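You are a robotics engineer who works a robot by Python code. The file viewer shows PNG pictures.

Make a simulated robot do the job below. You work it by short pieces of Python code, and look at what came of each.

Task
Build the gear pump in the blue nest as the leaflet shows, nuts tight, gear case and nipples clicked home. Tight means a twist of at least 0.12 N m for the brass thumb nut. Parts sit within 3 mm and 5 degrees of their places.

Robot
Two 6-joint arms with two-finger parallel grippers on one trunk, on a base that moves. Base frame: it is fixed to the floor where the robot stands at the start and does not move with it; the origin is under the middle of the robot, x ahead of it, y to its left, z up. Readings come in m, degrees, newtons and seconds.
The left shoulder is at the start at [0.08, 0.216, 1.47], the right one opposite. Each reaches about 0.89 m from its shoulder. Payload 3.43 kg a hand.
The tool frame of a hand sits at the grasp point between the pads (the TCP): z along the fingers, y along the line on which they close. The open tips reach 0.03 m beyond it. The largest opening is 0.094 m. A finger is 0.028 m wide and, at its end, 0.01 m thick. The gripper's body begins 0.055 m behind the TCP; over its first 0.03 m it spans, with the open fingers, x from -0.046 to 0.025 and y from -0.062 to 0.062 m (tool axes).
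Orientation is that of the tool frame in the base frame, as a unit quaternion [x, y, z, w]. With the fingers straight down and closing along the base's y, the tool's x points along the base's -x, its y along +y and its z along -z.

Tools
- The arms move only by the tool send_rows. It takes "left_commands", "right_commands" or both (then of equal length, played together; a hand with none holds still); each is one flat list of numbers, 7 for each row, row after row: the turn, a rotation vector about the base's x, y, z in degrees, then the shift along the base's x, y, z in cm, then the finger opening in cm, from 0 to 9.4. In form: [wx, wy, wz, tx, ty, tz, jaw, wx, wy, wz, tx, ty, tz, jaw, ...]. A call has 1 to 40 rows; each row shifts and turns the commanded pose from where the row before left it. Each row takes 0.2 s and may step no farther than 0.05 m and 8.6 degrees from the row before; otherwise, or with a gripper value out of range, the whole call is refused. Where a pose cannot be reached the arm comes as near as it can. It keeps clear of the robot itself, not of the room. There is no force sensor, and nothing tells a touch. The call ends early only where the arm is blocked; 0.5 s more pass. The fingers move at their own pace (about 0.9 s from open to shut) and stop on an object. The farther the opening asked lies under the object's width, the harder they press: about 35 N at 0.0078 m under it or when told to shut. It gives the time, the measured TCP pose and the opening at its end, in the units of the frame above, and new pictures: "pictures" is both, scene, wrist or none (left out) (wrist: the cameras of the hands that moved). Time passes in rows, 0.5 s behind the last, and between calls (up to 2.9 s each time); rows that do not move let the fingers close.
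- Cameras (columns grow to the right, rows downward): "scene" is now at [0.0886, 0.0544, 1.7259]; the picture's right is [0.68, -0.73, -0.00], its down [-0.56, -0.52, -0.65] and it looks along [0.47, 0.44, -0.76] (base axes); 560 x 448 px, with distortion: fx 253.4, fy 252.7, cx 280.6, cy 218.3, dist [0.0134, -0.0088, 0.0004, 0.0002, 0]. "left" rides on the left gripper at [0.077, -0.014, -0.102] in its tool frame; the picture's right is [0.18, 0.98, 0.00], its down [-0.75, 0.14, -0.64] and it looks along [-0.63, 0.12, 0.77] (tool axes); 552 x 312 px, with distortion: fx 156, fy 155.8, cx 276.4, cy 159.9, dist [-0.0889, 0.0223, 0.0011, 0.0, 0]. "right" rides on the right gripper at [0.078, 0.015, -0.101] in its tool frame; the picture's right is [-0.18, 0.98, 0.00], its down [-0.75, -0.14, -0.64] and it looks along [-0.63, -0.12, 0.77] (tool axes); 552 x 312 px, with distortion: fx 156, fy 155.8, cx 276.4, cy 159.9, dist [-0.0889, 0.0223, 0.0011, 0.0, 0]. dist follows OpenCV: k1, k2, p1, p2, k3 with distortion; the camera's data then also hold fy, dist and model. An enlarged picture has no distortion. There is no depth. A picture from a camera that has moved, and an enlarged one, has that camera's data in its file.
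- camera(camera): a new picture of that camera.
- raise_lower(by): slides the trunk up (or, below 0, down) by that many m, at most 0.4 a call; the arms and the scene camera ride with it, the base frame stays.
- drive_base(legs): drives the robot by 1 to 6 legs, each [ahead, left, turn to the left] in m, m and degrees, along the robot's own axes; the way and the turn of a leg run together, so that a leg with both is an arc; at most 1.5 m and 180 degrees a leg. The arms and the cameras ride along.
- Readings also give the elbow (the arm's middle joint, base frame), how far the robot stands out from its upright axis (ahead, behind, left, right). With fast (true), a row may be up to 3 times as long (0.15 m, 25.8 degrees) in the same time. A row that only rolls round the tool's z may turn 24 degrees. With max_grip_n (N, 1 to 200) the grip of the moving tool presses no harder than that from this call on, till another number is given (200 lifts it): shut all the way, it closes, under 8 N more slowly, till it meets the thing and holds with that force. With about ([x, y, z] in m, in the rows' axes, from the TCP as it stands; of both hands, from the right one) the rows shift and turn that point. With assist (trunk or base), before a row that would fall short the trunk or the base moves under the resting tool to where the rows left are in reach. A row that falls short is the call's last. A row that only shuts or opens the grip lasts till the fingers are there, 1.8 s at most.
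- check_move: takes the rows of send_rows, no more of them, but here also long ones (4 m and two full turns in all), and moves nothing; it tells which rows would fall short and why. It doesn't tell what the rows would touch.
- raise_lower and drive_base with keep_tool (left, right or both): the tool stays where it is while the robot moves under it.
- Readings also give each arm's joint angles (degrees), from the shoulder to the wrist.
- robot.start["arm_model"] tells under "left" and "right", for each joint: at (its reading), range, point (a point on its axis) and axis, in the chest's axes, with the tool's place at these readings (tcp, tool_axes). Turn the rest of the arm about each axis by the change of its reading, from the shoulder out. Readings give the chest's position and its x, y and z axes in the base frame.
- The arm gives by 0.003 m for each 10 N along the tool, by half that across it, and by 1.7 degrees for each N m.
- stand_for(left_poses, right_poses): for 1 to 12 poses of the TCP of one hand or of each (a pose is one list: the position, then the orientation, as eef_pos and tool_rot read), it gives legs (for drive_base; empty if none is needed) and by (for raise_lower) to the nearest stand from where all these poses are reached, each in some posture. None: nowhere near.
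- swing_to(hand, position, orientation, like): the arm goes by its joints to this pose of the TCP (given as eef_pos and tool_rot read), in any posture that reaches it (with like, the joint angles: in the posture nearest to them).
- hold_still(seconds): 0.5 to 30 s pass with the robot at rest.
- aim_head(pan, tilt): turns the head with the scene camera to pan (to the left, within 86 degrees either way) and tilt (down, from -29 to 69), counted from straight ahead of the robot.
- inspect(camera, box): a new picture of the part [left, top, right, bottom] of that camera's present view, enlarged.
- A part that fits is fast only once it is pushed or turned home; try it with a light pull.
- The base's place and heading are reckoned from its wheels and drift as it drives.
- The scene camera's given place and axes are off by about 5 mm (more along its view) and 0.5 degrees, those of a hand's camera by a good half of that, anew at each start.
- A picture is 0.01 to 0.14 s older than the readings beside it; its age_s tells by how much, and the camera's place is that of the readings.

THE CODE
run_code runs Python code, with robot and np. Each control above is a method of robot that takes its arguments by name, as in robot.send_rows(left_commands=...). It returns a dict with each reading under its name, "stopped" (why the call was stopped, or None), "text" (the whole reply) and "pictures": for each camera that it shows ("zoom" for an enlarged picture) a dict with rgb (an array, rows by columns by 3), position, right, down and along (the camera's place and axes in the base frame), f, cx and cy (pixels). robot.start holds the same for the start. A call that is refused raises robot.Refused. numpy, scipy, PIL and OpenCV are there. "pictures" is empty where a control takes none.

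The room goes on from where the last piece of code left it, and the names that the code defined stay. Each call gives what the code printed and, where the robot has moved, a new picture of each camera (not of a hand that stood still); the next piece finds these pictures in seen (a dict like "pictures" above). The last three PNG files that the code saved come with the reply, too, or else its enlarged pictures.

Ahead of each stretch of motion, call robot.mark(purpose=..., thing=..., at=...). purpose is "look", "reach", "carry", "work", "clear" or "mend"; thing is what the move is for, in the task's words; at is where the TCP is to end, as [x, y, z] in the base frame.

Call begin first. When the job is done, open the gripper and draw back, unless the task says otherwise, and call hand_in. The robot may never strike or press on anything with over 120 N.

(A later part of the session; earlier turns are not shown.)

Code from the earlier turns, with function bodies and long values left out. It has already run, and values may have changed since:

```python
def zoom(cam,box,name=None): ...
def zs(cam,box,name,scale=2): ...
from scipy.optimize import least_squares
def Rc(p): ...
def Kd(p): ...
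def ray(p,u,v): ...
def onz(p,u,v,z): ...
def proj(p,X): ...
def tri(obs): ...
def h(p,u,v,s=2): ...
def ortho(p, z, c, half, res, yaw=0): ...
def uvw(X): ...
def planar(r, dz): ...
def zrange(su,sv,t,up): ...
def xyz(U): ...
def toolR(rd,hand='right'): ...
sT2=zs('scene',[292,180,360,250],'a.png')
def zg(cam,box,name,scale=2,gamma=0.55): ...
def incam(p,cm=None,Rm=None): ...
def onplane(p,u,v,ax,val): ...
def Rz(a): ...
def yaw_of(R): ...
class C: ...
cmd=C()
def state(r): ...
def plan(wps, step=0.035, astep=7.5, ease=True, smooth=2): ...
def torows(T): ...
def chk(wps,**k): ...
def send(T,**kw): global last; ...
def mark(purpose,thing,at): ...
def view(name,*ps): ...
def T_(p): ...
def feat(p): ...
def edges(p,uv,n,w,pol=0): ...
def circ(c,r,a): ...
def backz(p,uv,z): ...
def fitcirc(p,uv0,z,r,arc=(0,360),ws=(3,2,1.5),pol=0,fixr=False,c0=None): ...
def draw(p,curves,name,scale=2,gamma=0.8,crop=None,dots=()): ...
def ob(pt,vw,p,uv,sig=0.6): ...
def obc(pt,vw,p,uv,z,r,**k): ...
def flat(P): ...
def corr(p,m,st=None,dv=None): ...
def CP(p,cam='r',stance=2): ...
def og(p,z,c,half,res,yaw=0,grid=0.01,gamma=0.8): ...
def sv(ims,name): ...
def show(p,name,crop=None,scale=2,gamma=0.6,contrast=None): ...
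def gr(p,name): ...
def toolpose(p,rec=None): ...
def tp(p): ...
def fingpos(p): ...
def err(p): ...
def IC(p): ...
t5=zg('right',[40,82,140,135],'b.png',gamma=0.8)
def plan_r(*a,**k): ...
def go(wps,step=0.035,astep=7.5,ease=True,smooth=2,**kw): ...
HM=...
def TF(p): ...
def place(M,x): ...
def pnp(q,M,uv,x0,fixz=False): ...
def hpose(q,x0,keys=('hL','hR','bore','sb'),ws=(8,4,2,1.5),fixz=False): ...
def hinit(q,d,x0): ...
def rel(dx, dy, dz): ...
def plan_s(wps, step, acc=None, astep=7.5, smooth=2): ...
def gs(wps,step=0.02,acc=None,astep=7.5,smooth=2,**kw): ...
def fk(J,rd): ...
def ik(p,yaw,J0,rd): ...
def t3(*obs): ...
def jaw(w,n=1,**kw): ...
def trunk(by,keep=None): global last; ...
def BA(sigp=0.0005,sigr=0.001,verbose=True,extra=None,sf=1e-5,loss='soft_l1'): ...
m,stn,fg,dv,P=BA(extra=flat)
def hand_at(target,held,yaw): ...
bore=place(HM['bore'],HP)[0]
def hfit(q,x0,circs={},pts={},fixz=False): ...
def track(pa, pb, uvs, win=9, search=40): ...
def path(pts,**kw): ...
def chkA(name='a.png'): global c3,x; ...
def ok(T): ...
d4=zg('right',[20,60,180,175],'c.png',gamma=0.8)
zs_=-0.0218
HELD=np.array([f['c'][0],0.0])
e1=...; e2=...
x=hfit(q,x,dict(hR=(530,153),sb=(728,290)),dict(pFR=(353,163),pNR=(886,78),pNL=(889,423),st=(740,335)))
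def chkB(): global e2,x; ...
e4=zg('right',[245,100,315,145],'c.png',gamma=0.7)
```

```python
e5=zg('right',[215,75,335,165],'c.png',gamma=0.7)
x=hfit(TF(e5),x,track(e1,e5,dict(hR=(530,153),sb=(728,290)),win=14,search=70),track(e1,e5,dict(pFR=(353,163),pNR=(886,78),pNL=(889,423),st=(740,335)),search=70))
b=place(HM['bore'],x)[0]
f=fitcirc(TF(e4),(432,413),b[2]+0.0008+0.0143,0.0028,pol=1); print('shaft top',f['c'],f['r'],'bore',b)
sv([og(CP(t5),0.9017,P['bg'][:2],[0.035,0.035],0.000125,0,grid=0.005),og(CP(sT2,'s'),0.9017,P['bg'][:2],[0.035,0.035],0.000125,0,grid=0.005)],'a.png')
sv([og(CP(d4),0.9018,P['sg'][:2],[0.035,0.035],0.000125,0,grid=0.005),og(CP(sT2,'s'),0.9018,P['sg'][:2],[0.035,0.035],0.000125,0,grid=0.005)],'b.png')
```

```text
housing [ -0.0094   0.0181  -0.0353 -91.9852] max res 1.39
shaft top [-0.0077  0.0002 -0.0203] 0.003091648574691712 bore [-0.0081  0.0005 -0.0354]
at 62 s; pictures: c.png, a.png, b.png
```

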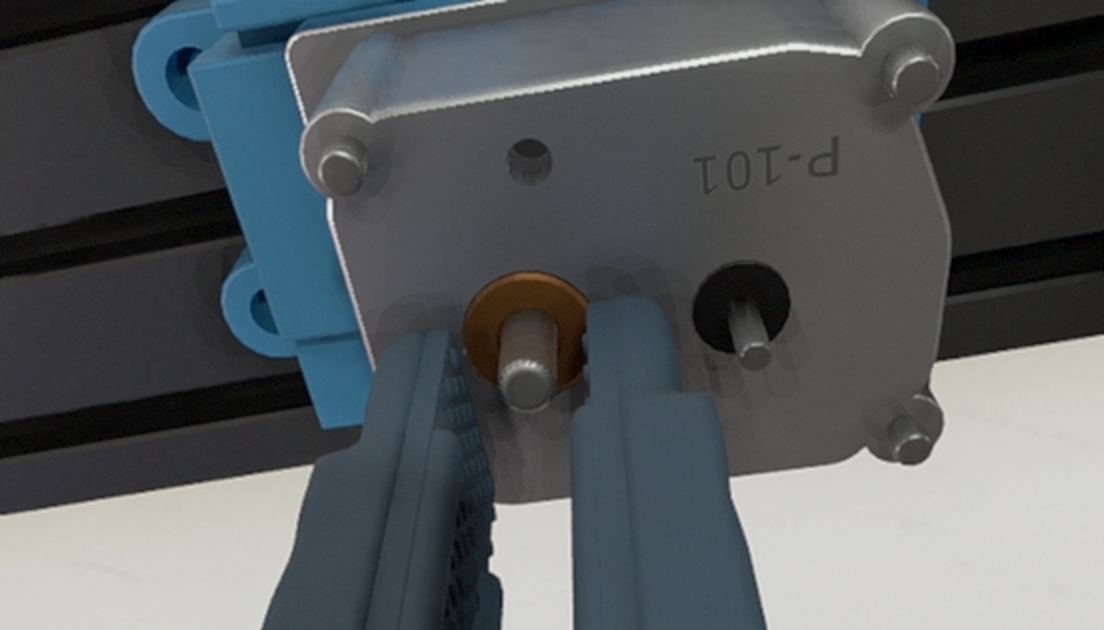

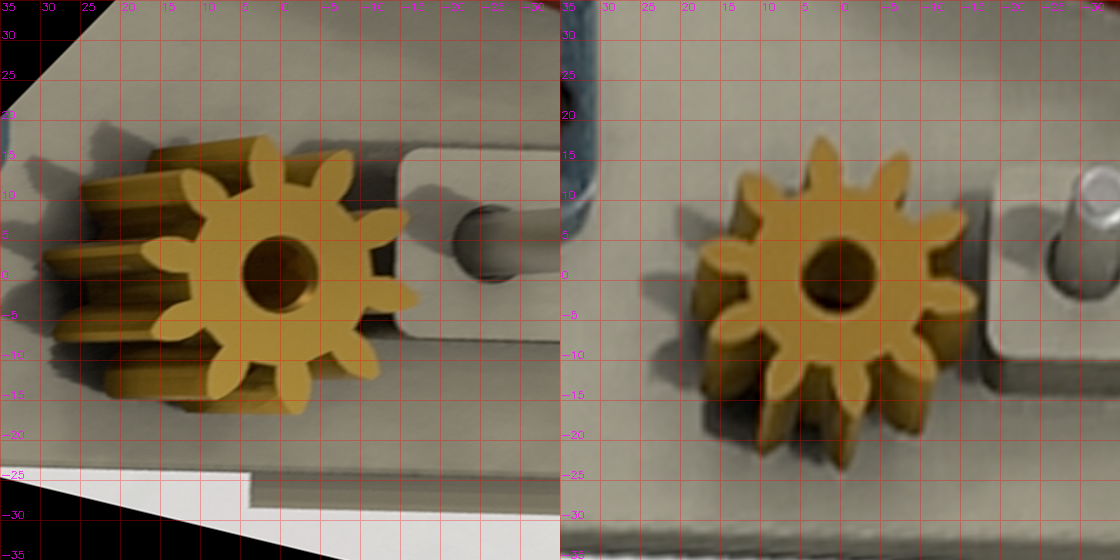

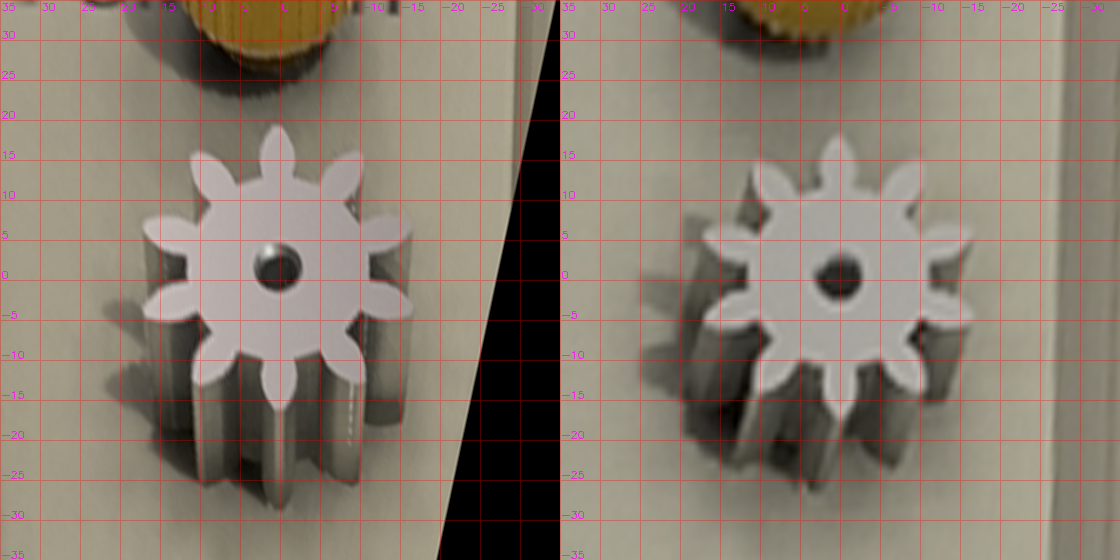

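```python
t=hand_at(P['bg']+[0.0006,0,0],(-0.0015,0),79.5)
mark('reach','brass gear',(t[0],t[1],0.926))
wps=[(None,None,1.05,None,1.8),(0.845,0.30,1.042,86,3.2),(t[0],t[1],0.968,79.5,4.4),(t[0],t[1],0.947,79.5,4.4)]
T=plan_s(wps,0.035,0.45,smooth=1.0)
if ok(T):
    r=send(T)
    g1=zg('right',[235,95,315,150],'a.png',gamma=0.8); print(tp(g1))
```

```text
t=64.5 tcp [0.7918 0.1449 0.9472] yaw 79.43 tilt(-0.05,0.10) w=0.0444 J=[28.5, 8.6, 0.0, 94.2, 0.1, -102.8, -73.0] chest z 1.4710 | cmd [0.7912 0.1433 0.947 ] yaw 79.50
tool(cam) [0.7906 0.1449 0.9453] yaw 79.50 tilt (-0.09,0.06)
at 65 s; pictures: scene, right, a.png
```

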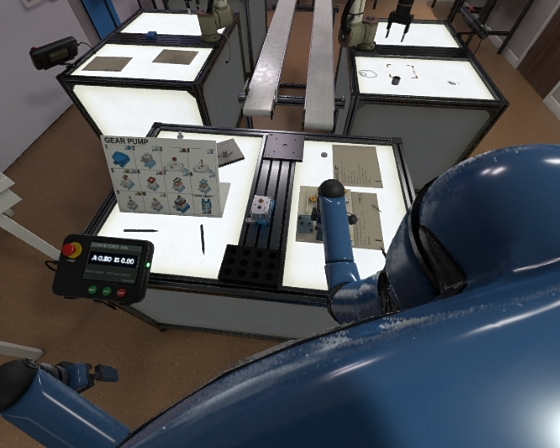

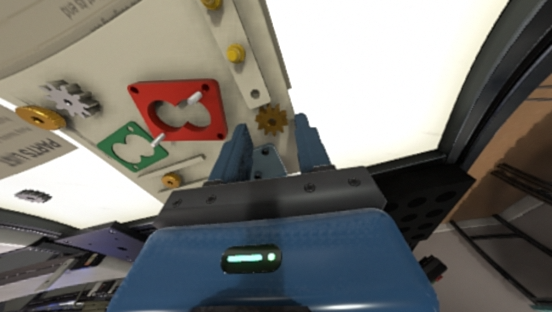

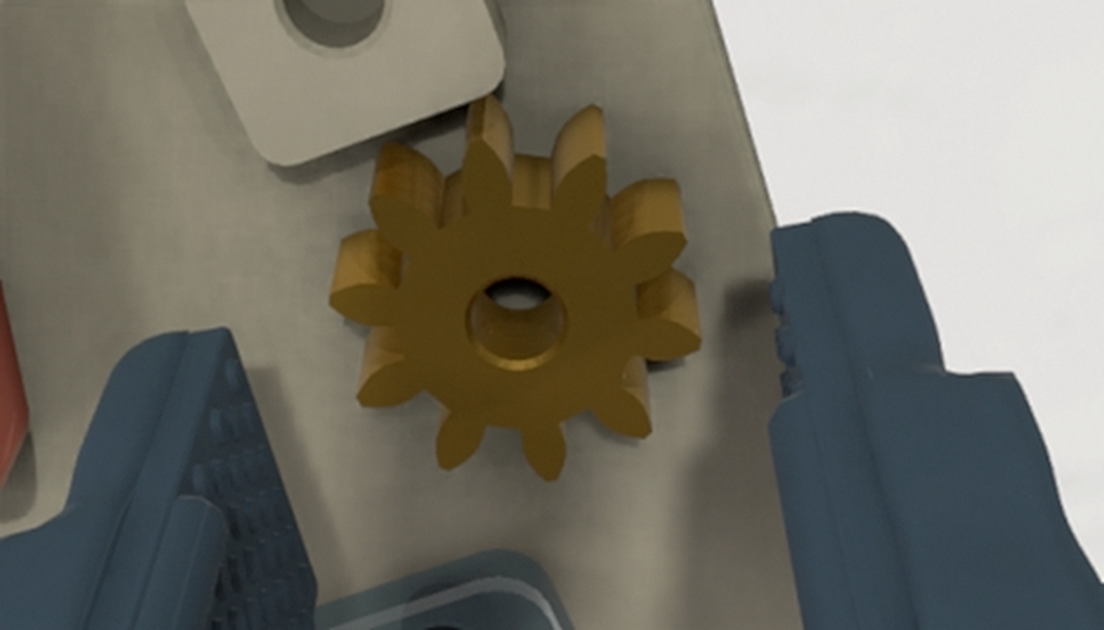

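```python
def gearfit(q,uvs,z):
    X=np.array([onz(*h(q,*uv),z)[:2] for uv in uvs])
    so=least_squares(lambda x:np.hypot(*(X-x[:2]).T)-x[2],[*X.mean(0),0.0175]); c=so.x[:2]
    a=np.arctan2(*(X-c).T[::-1]); ph=np.degrees(np.angle(np.exp(10j*a).mean()))/10
    print('gear centre',c,'tip r %.4f'%so.x[2],'phase %.1f'%ph,'res',np.abs(so.fun).max().round(4)); return c,so.x[2],ph
q=TF(g1); zg_=0.9017-0.9465
c,rt,ph=gearfit(q,[(475,138),(605,157),(686,239),(701,345),(649,436),(552,480),(444,468),(360,403),(331,298),(370,198)],zg_)
f=fitcirc(q,(517,324),zg_,0.0048); print(f['c'],f['r'])
print('block corner',onz(*h(q,280,166),0.8975-0.9465),onz(*h(q,480,97),0.8975-0.9465))
```

```text
gear centre [-0.0024 -0.0007] tip r 0.0176 phase -0.5 res 0.0002
[-0.0021 -0.0009 -0.0448] 0.004723389394657241
block corner [-0.0194 -0.0192 -0.049 ] [-0.0221 -0.     -0.049 ]
at 65 s; pictures: none, as the robot has not moved
```

```python
t=rel(-0.0009,-0.0006,-0.0206)
r=gs([(t[0],t[1],t[2]+0.01,79.0,4.1),(t[0],t[1],t[2],79.0,4.1)],step=0.01,acc=0.5,smooth=0)
r=jaw(0)
g2=zg('right',[235,95,315,150],'a.png',gamma=0.8); print(tp(g2))
```

```text
t=65.6 tcp [0.7919 0.143  0.9252] yaw 78.95 tilt(-0.10,-0.05) w=0.0415 J=[28.9, 8.4, 0.0, 90.6, 0.1, -99.1, -72.8] chest z 1.4710 | cmd [0.7916 0.1423 0.9264] yaw 79.00
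t=66.4 tcp [0.7924 0.1431 0.9258] yaw 78.95 tilt(-0.10,-0.05) w=0.0326 J=[28.8, 8.5, 0.0, 90.7, 0.1, -99.2, -72.8] chest z 1.4710 | cmd [0.7916 0.1423 0.9264] yaw 79.00
tool(cam) [0.7907 0.1432 0.9253] yaw 79.05 tilt (-0.14,0.12)
at 66 s; pictures: scene, right, a.png
```

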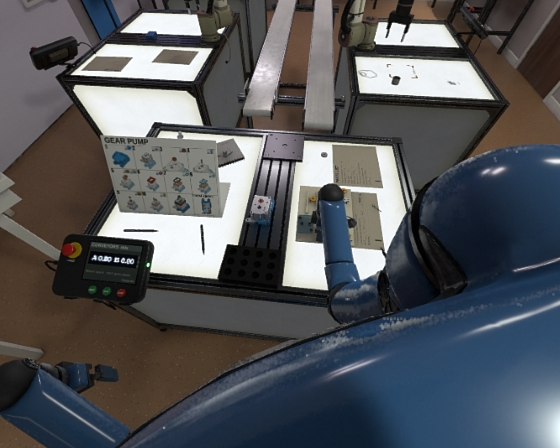

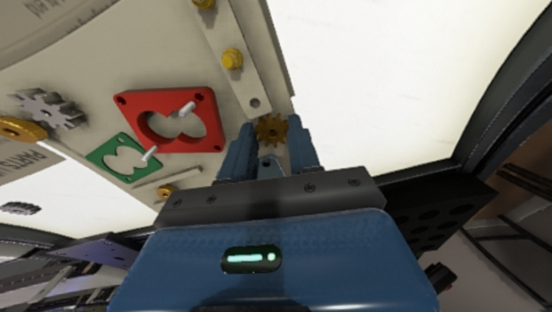

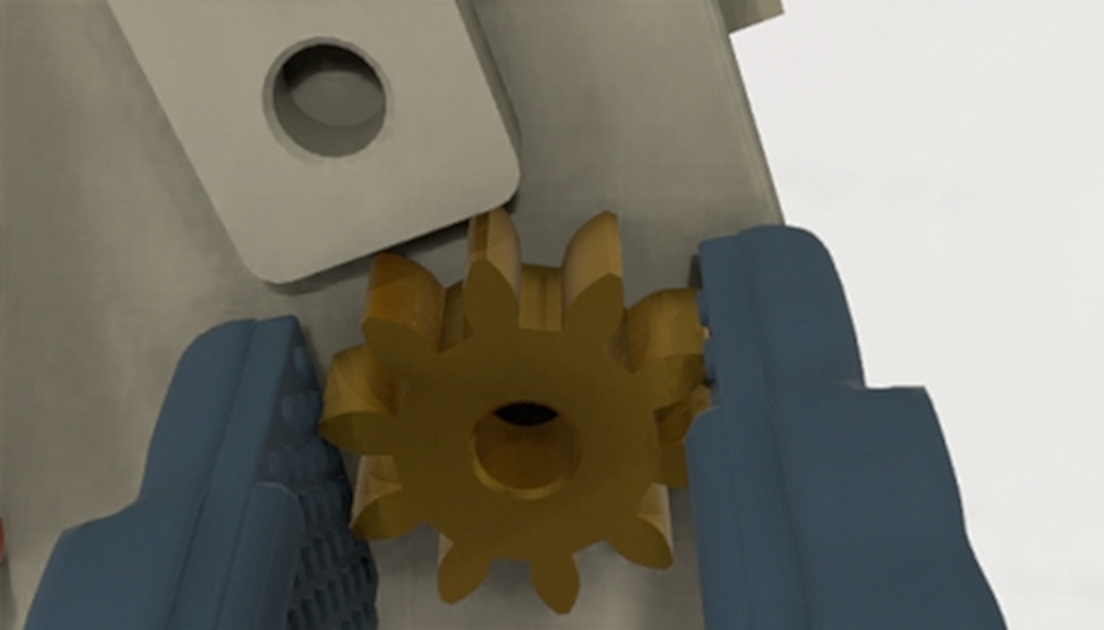

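```python
q=TF(g2); zg_=-0.0239
c,rt,ph=gearfit(q,[(482,259),(621,275),(672,563),(565,613),(446,602),(354,532),(321,425),(364,321)],zg_)
f=fitcirc(q,(527,450),zg_,0.0048); print(f['c'],f['r'])
HELD=(c+f['c'][:2])/2
yaw=-3.3+18-ph
t=hand_at(bore,HELD,yaw)+np.array([0.0005,0.0003])
mark('carry','brass gear',(t[0],t[1],1.031))
wps=[(None,None,0.96),(0.845,0.28,1.042,35),(t[0],t[1],1.060,yaw),(t[0],t[1],1.049,yaw)]
T=plan_s(wps,0.03,0.4,smooth=1.0)
T=np.vstack([T,T[-1]])
if ok(T):
    r=send(T)
    g3=zg('right',[215,70,335,160],'a.png',gamma=0.7); print(tp(g3))
    s5=zg('scene',[248,188,280,218],'b.png',gamma=0.6)
```

```text
gear centre [-0.0009  0.0002] tip r 0.0175 phase -0.0 res 0.0002
[-0.0006  0.0001 -0.0239] 0.004707505272728743
t=69.2 tcp [0.8639 0.3748 1.0478] yaw 14.82 tilt(-0.13,-0.22) w=0.0326 J=[5.0, 35.0, 0.0, 72.2, -0.1, -107.4, 15.2] chest z 1.4710 | cmd [0.8644 0.3729 1.049 ] yaw 14.73
tool(cam) [0.8636 0.3742 1.0472] yaw 14.82 tilt (-0.04,-0.11)
at 69 s; pictures: scene, right, a.png, b.png
```

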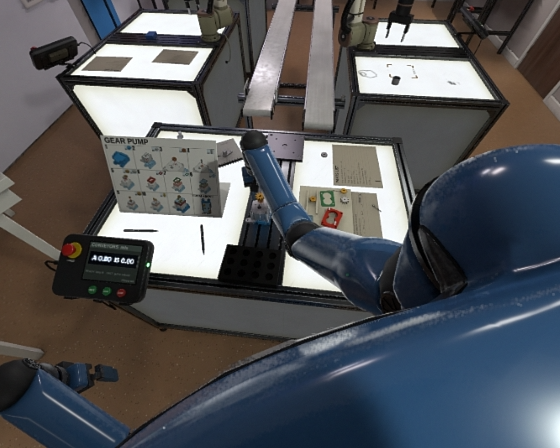

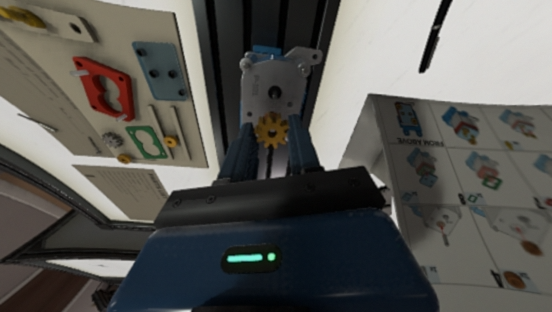

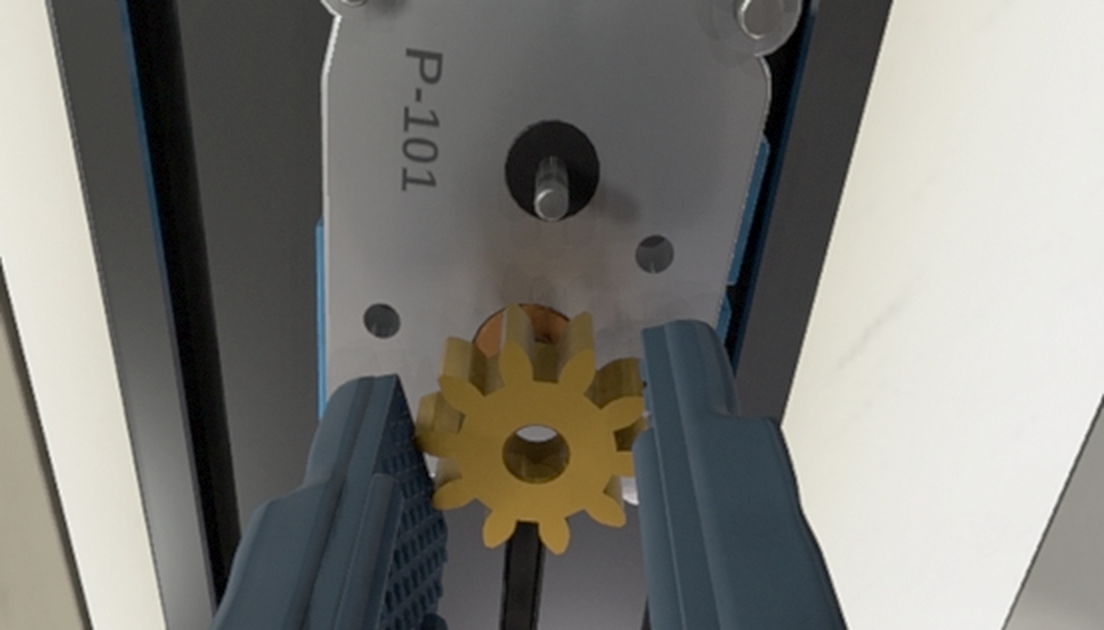

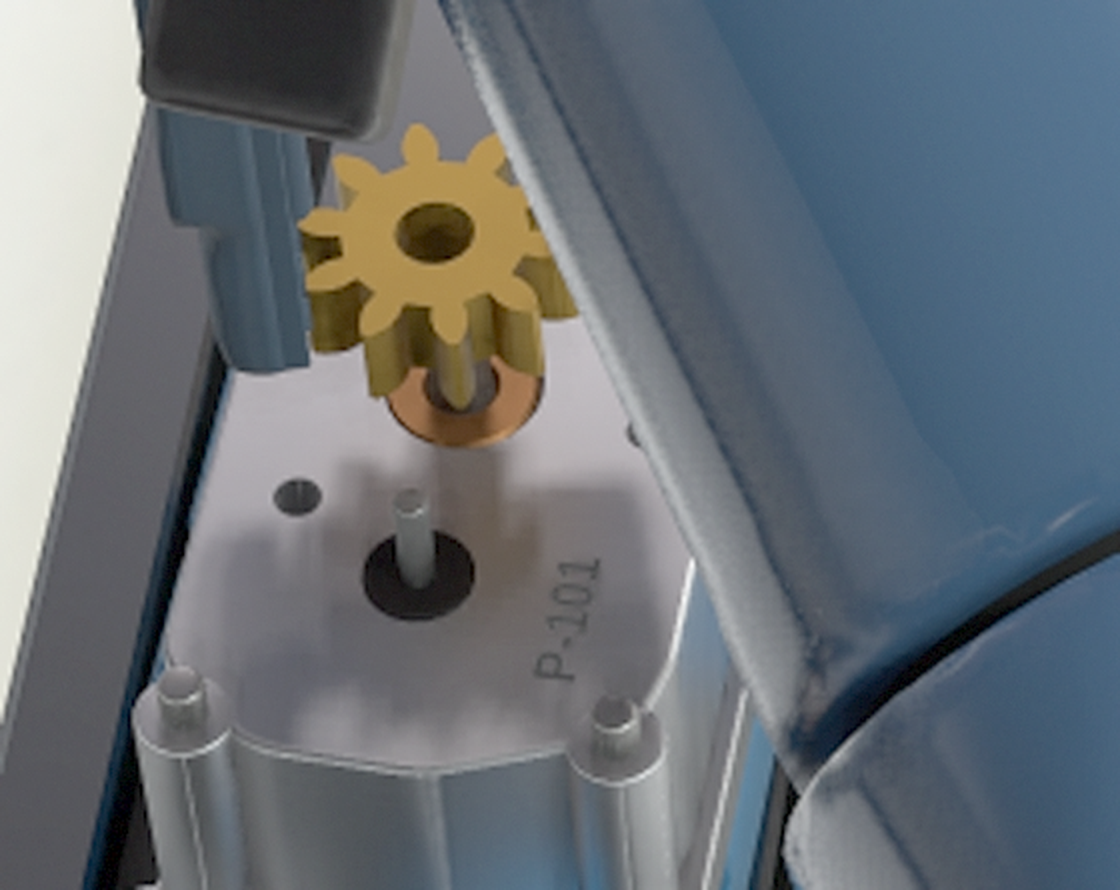

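```python
cG=dict(hL=(654,254),hR=(382,320),sb=(552,170)); pG=dict(st=(551,204))
x=hfit(TF(g3),[-0.018,0.005,-0.053,-18],cG,pG)
x0_=x.copy()
b=place(HM['bore'],x)[0]; print('bore',b,'held',HELD,'tool z based',0.9945-1.0475)
f=fitcirc(TF(g3),(537,454),zg_,0.0048); print('gear hole',f['c'],f['r'])
```

```text
housing [ -0.0181   0.0021  -0.0538 -18.1248] max res 0.59
bore [-0.0008 -0.0016 -0.0539] held [-0.0007  0.0001] tool z based -0.05300000000000005
gear hole [-0.0008 -0.     -0.0239] 0.004760852952003811
at 69 s; pictures: none, as the robot has not moved
```

```python
def chkG(ref,cG,pG,key,box=[215,70,335,160],name='a.png',search=60):
    global x,gp
    gp=zg('right',box,name,gamma=0.7); print(tp(gp))
    x=hfit(TF(gp),x,track(ref,gp,cG,win=14,search=search),track(ref,gp,pG,search=search))
    b=place(HM[key],x)[0]; o=TF(gp)['position']; b2=o+(b-o)*(b[2]+0.0008-o[2])/(b[2]-o[2]); print(key,'(depth corrected)',b2,'held',HELD); return b2
r=path([(0,-0.5,-0.6),(0,-0.8,-1.2),(0,-0.8,-1.2)])
b=chkG(g3,cG,pG,'bore')
```

```text
t=69.9 tcp [0.8645 0.3731 1.0473] yaw 14.82 tilt(-0.13,-0.22) w=0.0326 J=[5.2, 34.9, 0.0, 72.2, -0.1, -107.2, 14.9] chest z 1.4710 | cmd [0.8646 0.3721 1.0478] yaw 14.73
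tool(cam) [0.863  0.3725 1.0478] yaw 14.83 tilt (0.03,-0.10)
housing [ -0.0183   0.004   -0.0528 -18.1854] max res 0.65
bore (depth corrected) [-0.0013  0.0004 -0.0521] held [-0.0007  0.0001]
at 70 s; pictures: scene, a.png
```

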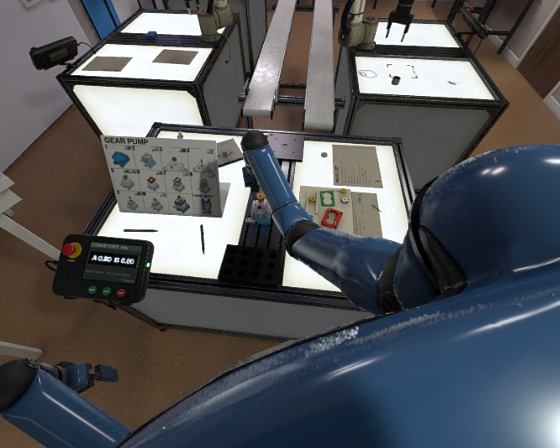

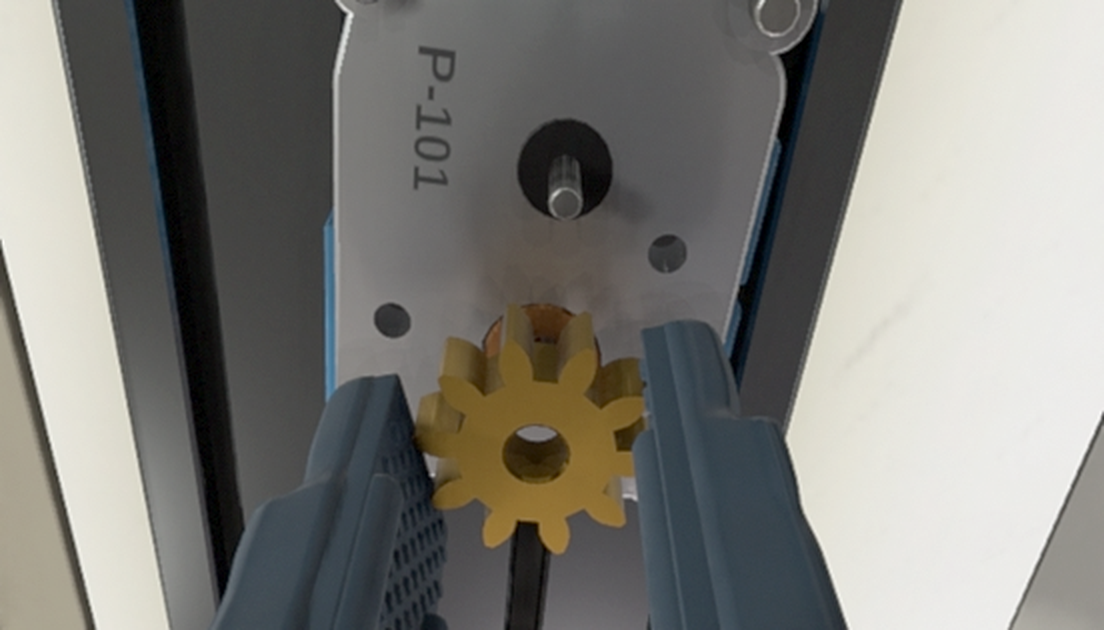

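```python
r=path([(-0.1,0.3,-1.2),(-0.1,0.4,-2.6),(-0.1,0.4,-4.2),(-0.1,0.4,-6)])
b=chkG(g3,cG,pG,'bore')
f=fitcirc(TF(gp),(537,454),zg_,0.0048); print('gear hole',f['c'],f['r'])
```

```text
t=71.0 tcp [0.8651 0.3728 1.0424] yaw 14.92 tilt(-0.12,-0.10) w=0.0326 J=[5.1, 34.7, 0.0, 71.6, -0.1, -106.4, 15.0] chest z 1.4710 | cmd [0.8644 0.3725 1.0418] yaw 14.73
tool(cam) [0.8642 0.3731 1.0421] yaw 14.87 tilt (0.01,-0.13)
housing [ -0.0181   0.0035  -0.0473 -18.1762] max res 0.54
bore (depth corrected) [-0.0011  0.     -0.0466] held [-0.0007  0.0001]
gear hole [-0.0007 -0.     -0.0239] 0.004727016561852722
at 71 s; pictures: scene, right, a.png
```

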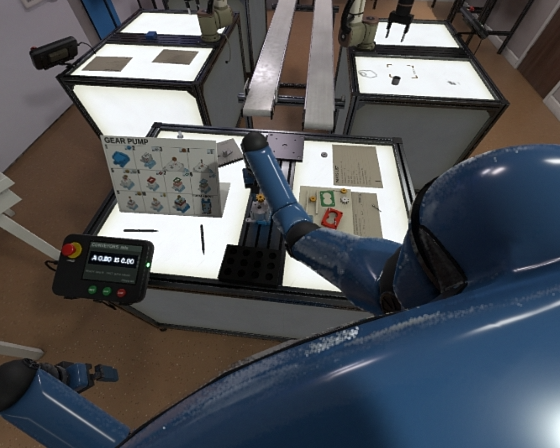

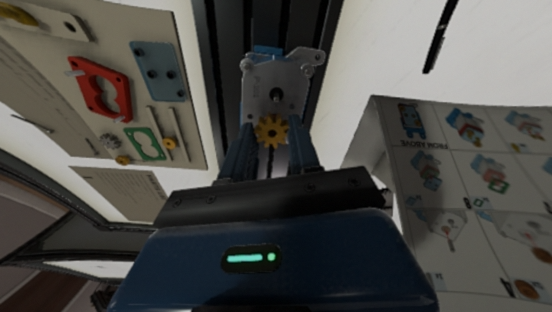

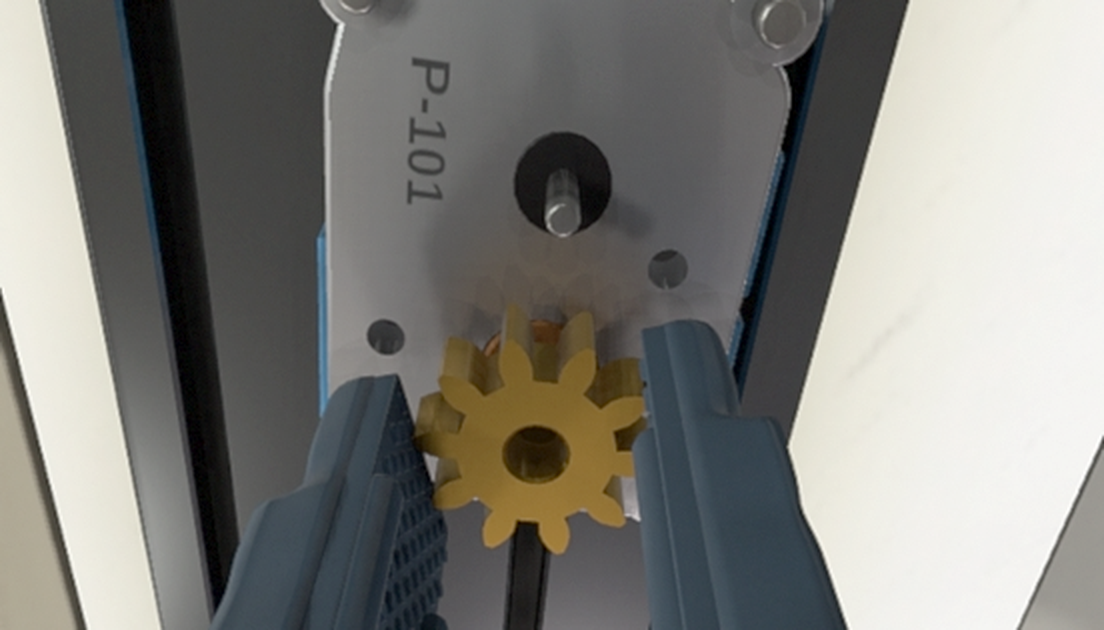

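```python
r=path([(-0.1,0,-2.5),(-0.2,0,-5.5),(-0.2,0,-8.3),(-0.2,0,-10.2)])
b=chkG(g3,cG,pG,'bore',search=90)
mark('clear','brass gear',cmd.p+[0,0,0.02])
r=jaw(3.8)
g4=zg('right',[235,85,315,150],'b.png',gamma=0.7)
```

```text
t=72.1 tcp [0.8659 0.374  1.0317] yaw 14.71 tilt(-0.01,-0.11) w=0.0326 J=[5.2, 34.4, 0.0, 70.2, -0.1, -104.7, 14.9] chest z 1.4710 | cmd [0.8642 0.3724 1.0316] yaw 14.73
tool(cam) [0.8633 0.3725 1.0323] yaw 14.90 tilt (0.01,-0.10)
weak hR 0.548248
housing [-0.0115  0.0033 -0.0553 -5.3393] max res 10.86
bore (depth corrected) [ 0.0058  0.0037 -0.0546] held [-0.0007  0.0001]
t=72.9 tcp [0.8663 0.374  1.0313] yaw 14.71 tilt(-0.01,-0.11) w=0.0377 J=[5.2, 34.5, 0.0, 70.0, -0.1, -104.6, 14.9] chest z 1.4710 | cmd [0.8642 0.3724 1.0316] yaw 14.73
at 73 s; pictures: scene, right, a.png, b.png
```

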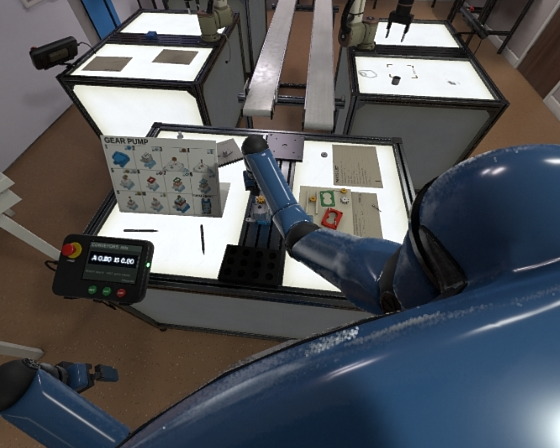

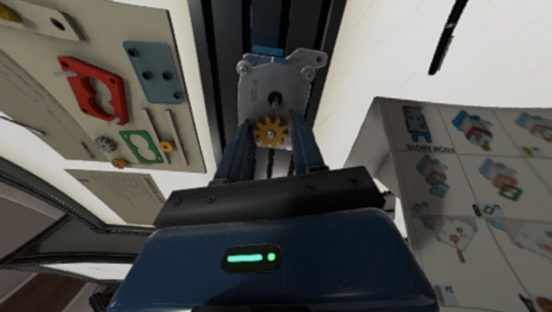

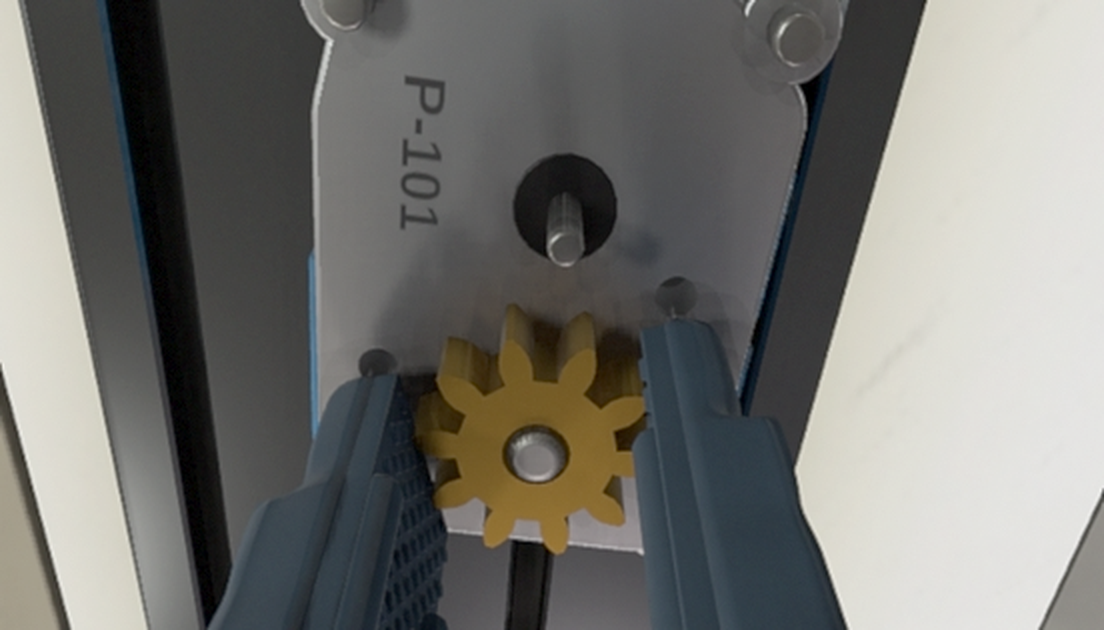

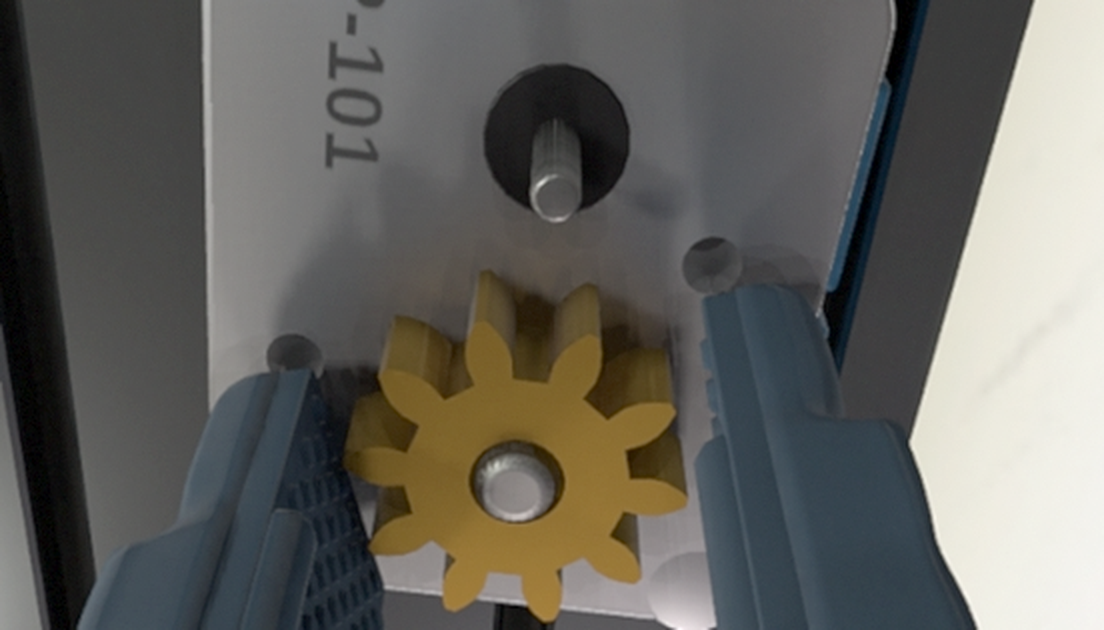

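```python
t=hand_at(P['sg']+[0.0008,0,0],(0,0),0.7)
mark('reach','steel gear',(t[0],t[1],0.926))
wps=[(None,None,1.052,None,3.8),(0.90,0.27,1.04,8,4.1),(t[0],t[1],0.998,0.7,4.4)]
T=plan_s(wps,0.04,0.45,smooth=1.0)
if ok(T):
    r=send(T); r=trunk(-0.05)
    k1=zg('right',[235,95,315,150],'a.png',gamma=0.8); print(tp(k1))
```

```text
t=76.1 tcp [0.9737 0.0441 0.9945] yaw 0.59 tilt(-0.02,-0.11) w=0.0435 J=[40.3, 42.5, 0.0, 49.0, -0.1, -91.6, -6.0] chest z 1.4710 | cmd [0.9733 0.0422 0.998 ] yaw 0.70
t=77.3 tcp [0.9748 0.0432 0.9457] yaw 0.59 tilt(0.09,-0.14) w=0.0436 J=[40.3, 42.7, 0.0, 48.5, -0.1, -91.3, -6.0] chest z 1.4213 | cmd [0.9733 0.0422 0.9483] yaw 0.70
tool(cam) [0.9728 0.043  0.9449] yaw 0.65 tilt (-0.00,-0.19)
at 77 s; pictures: scene, right, left, a.png
```

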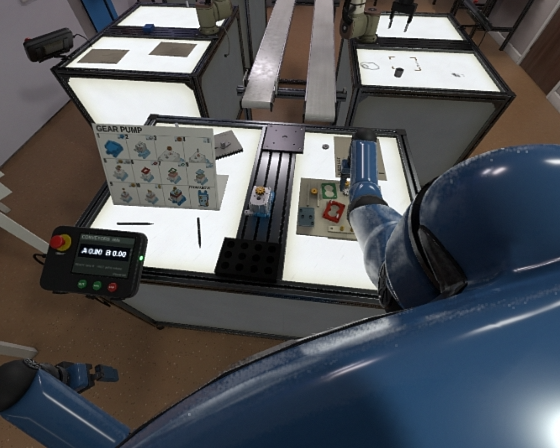

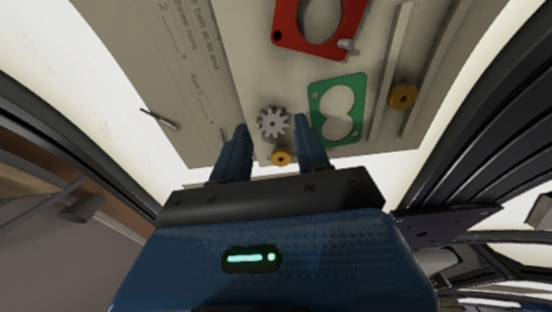

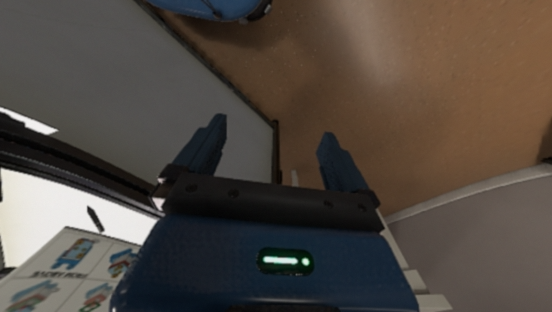

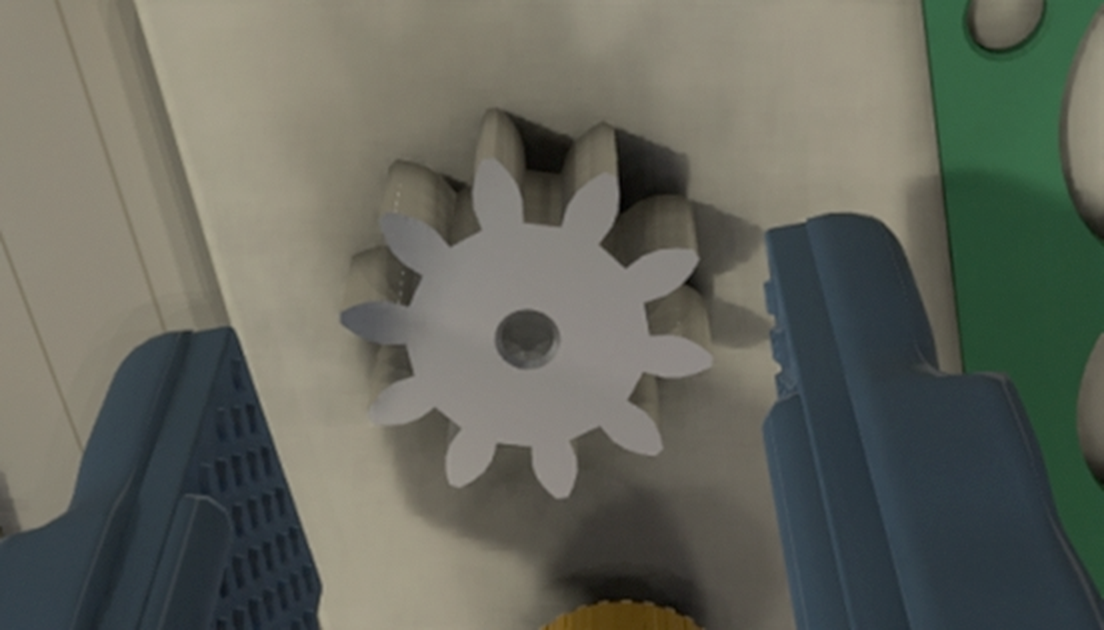

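```python
k2=zg('right',[295,65,380,155],'b.png',gamma=0.8)
k3=zg('right',[260,0,385,70],'c.png',gamma=0.8)
view('v7',k1,k2,k3)
q=TF(k1); zg_=0.9018-0.9453
c,rt,ph=gearfit(q,[(488,159),(611,175),(697,255),(712,360),(659,452),(562,498),(455,487),(370,419),(340,318),(381,215)],zg_)
f=fitcirc(q,(527,339),zg_,0.003); print(f['c'],f['r'])
t=rel(c[0]*0.7,c[1]*0.7,0); t[2]=0.9272
r=gs([(t[0],t[1],t[2]+0.01,cmd.yaw+ph,4.1),(t[0],t[1],t[2],cmd.yaw+ph,4.1)],step=0.01,acc=0.5,smooth=0)
k4=zg('right',[235,95,315,150],'a.png',gamma=0.8); print(tp(k4))
```

```text
gear centre [-0.001 -0.   ] tip r 0.0176 phase -0.1 res 0.0001
[-0.001  -0.     -0.0435] 0.0030510264433954966
t=78.6 tcp [0.9728 0.0423 0.9225] yaw 0.59 tilt(-0.02,-0.11) w=0.0416 J=[40.4, 43.3, 0.0, 43.5, -0.1, -86.9, -6.0] chest z 1.4213 | cmd [0.9726 0.0422 0.9272] yaw 0.56
tool(cam) [0.971  0.0425 0.9239] yaw 0.57 tilt (-0.09,-0.12)
at 79 s; pictures: scene, right, b.png, c.png, a.png
```

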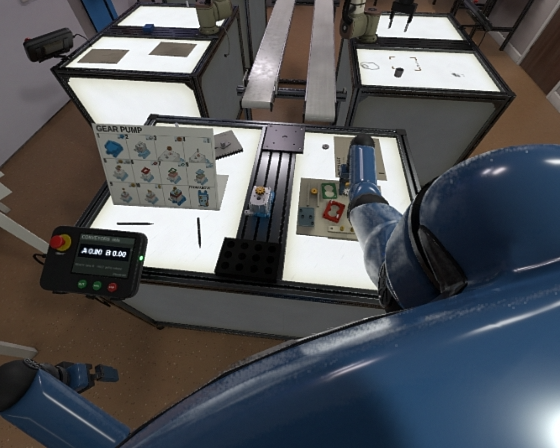

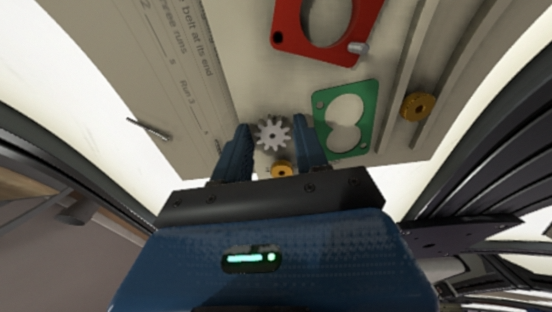

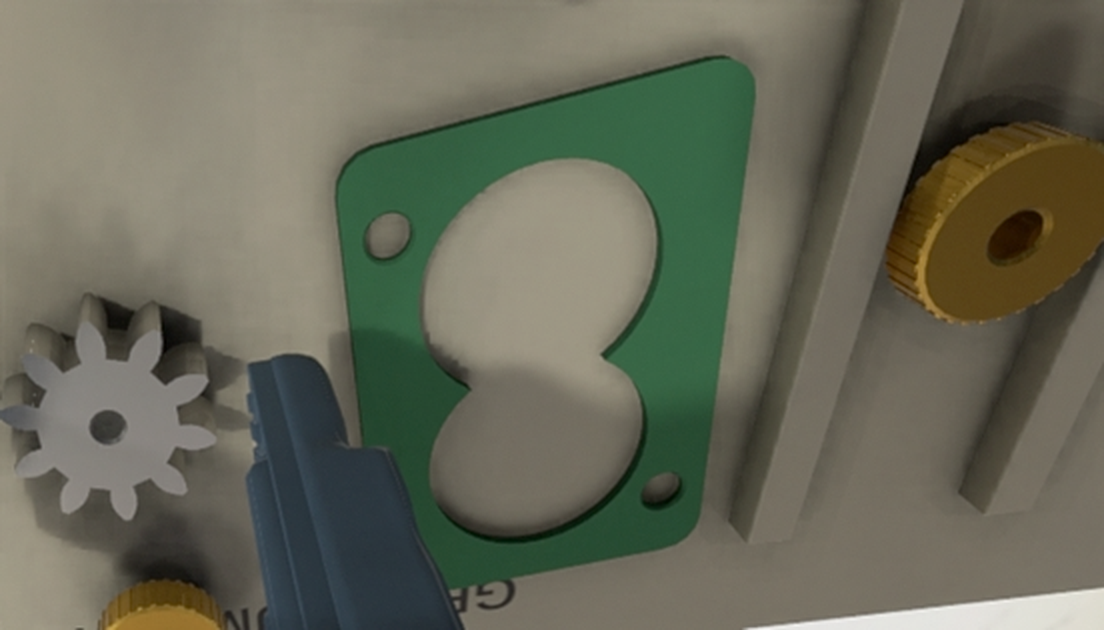

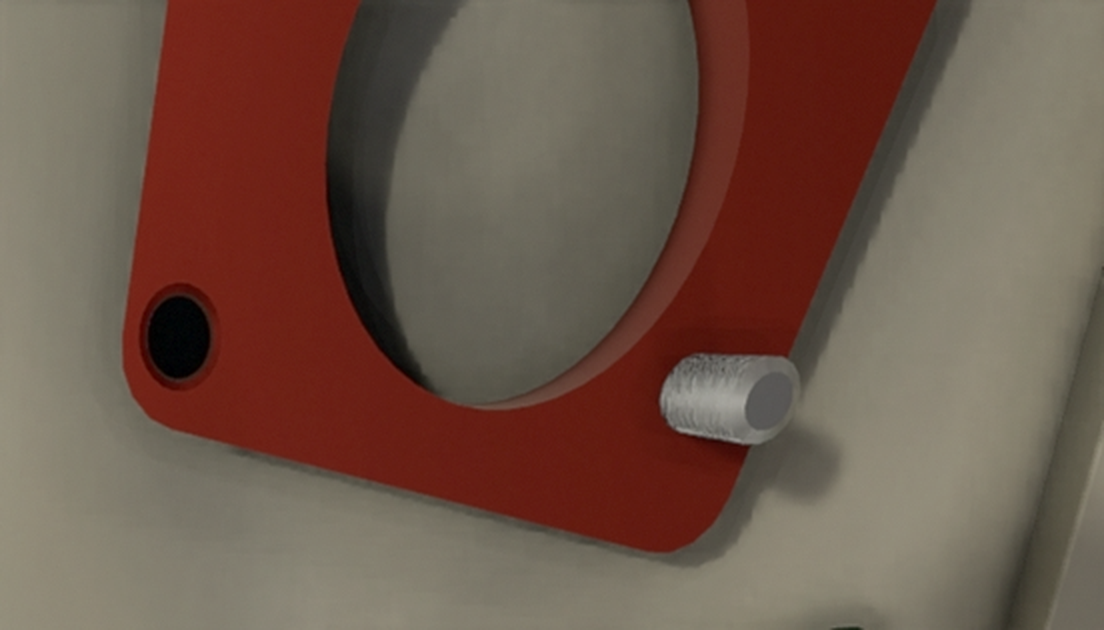

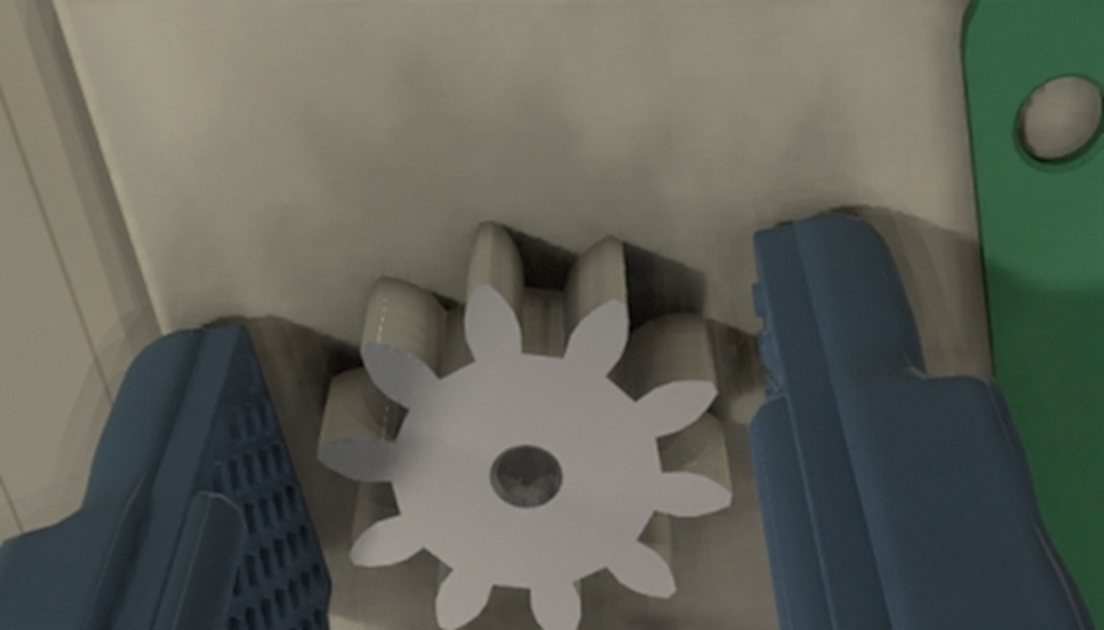

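```python
r=jaw(0)
k5=zg('right',[235,100,315,160],'a.png',gamma=0.8); print(tp(k5))
mark('carry','steel gear',(0.833,0.374,1.029))
r=trunk(0.05)
k6=zg('right',[235,100,315,160],'b.png',gamma=0.8); print(tp(k6))
```

```text
t=79.6 tcp [0.9734 0.0437 0.9231] yaw 0.59 tilt(-0.02,-0.11) w=0.0326 J=[40.3, 43.2, 0.0, 43.9, -0.1, -87.2, -6.0] chest z 1.4213 | cmd [0.9726 0.0422 0.9272] yaw 0.56
tool(cam) [0.9715 0.0447 0.923 ] yaw 0.77 tilt (-0.06,-0.01)
t=80.8 tcp [0.9734 0.0436 0.9732] yaw 0.59 tilt(-0.14,-0.09) w=0.0326 J=[40.3, 43.2, 0.0, 43.9, -0.1, -87.2, -6.0] chest z 1.4697 | cmd [0.9726 0.0422 0.9756] yaw 0.56
tool(cam) [0.972  0.0428 0.9718] yaw 0.75 tilt (-0.09,-0.06)
at 81 s; pictures: scene, right, left, a.png, b.png
```

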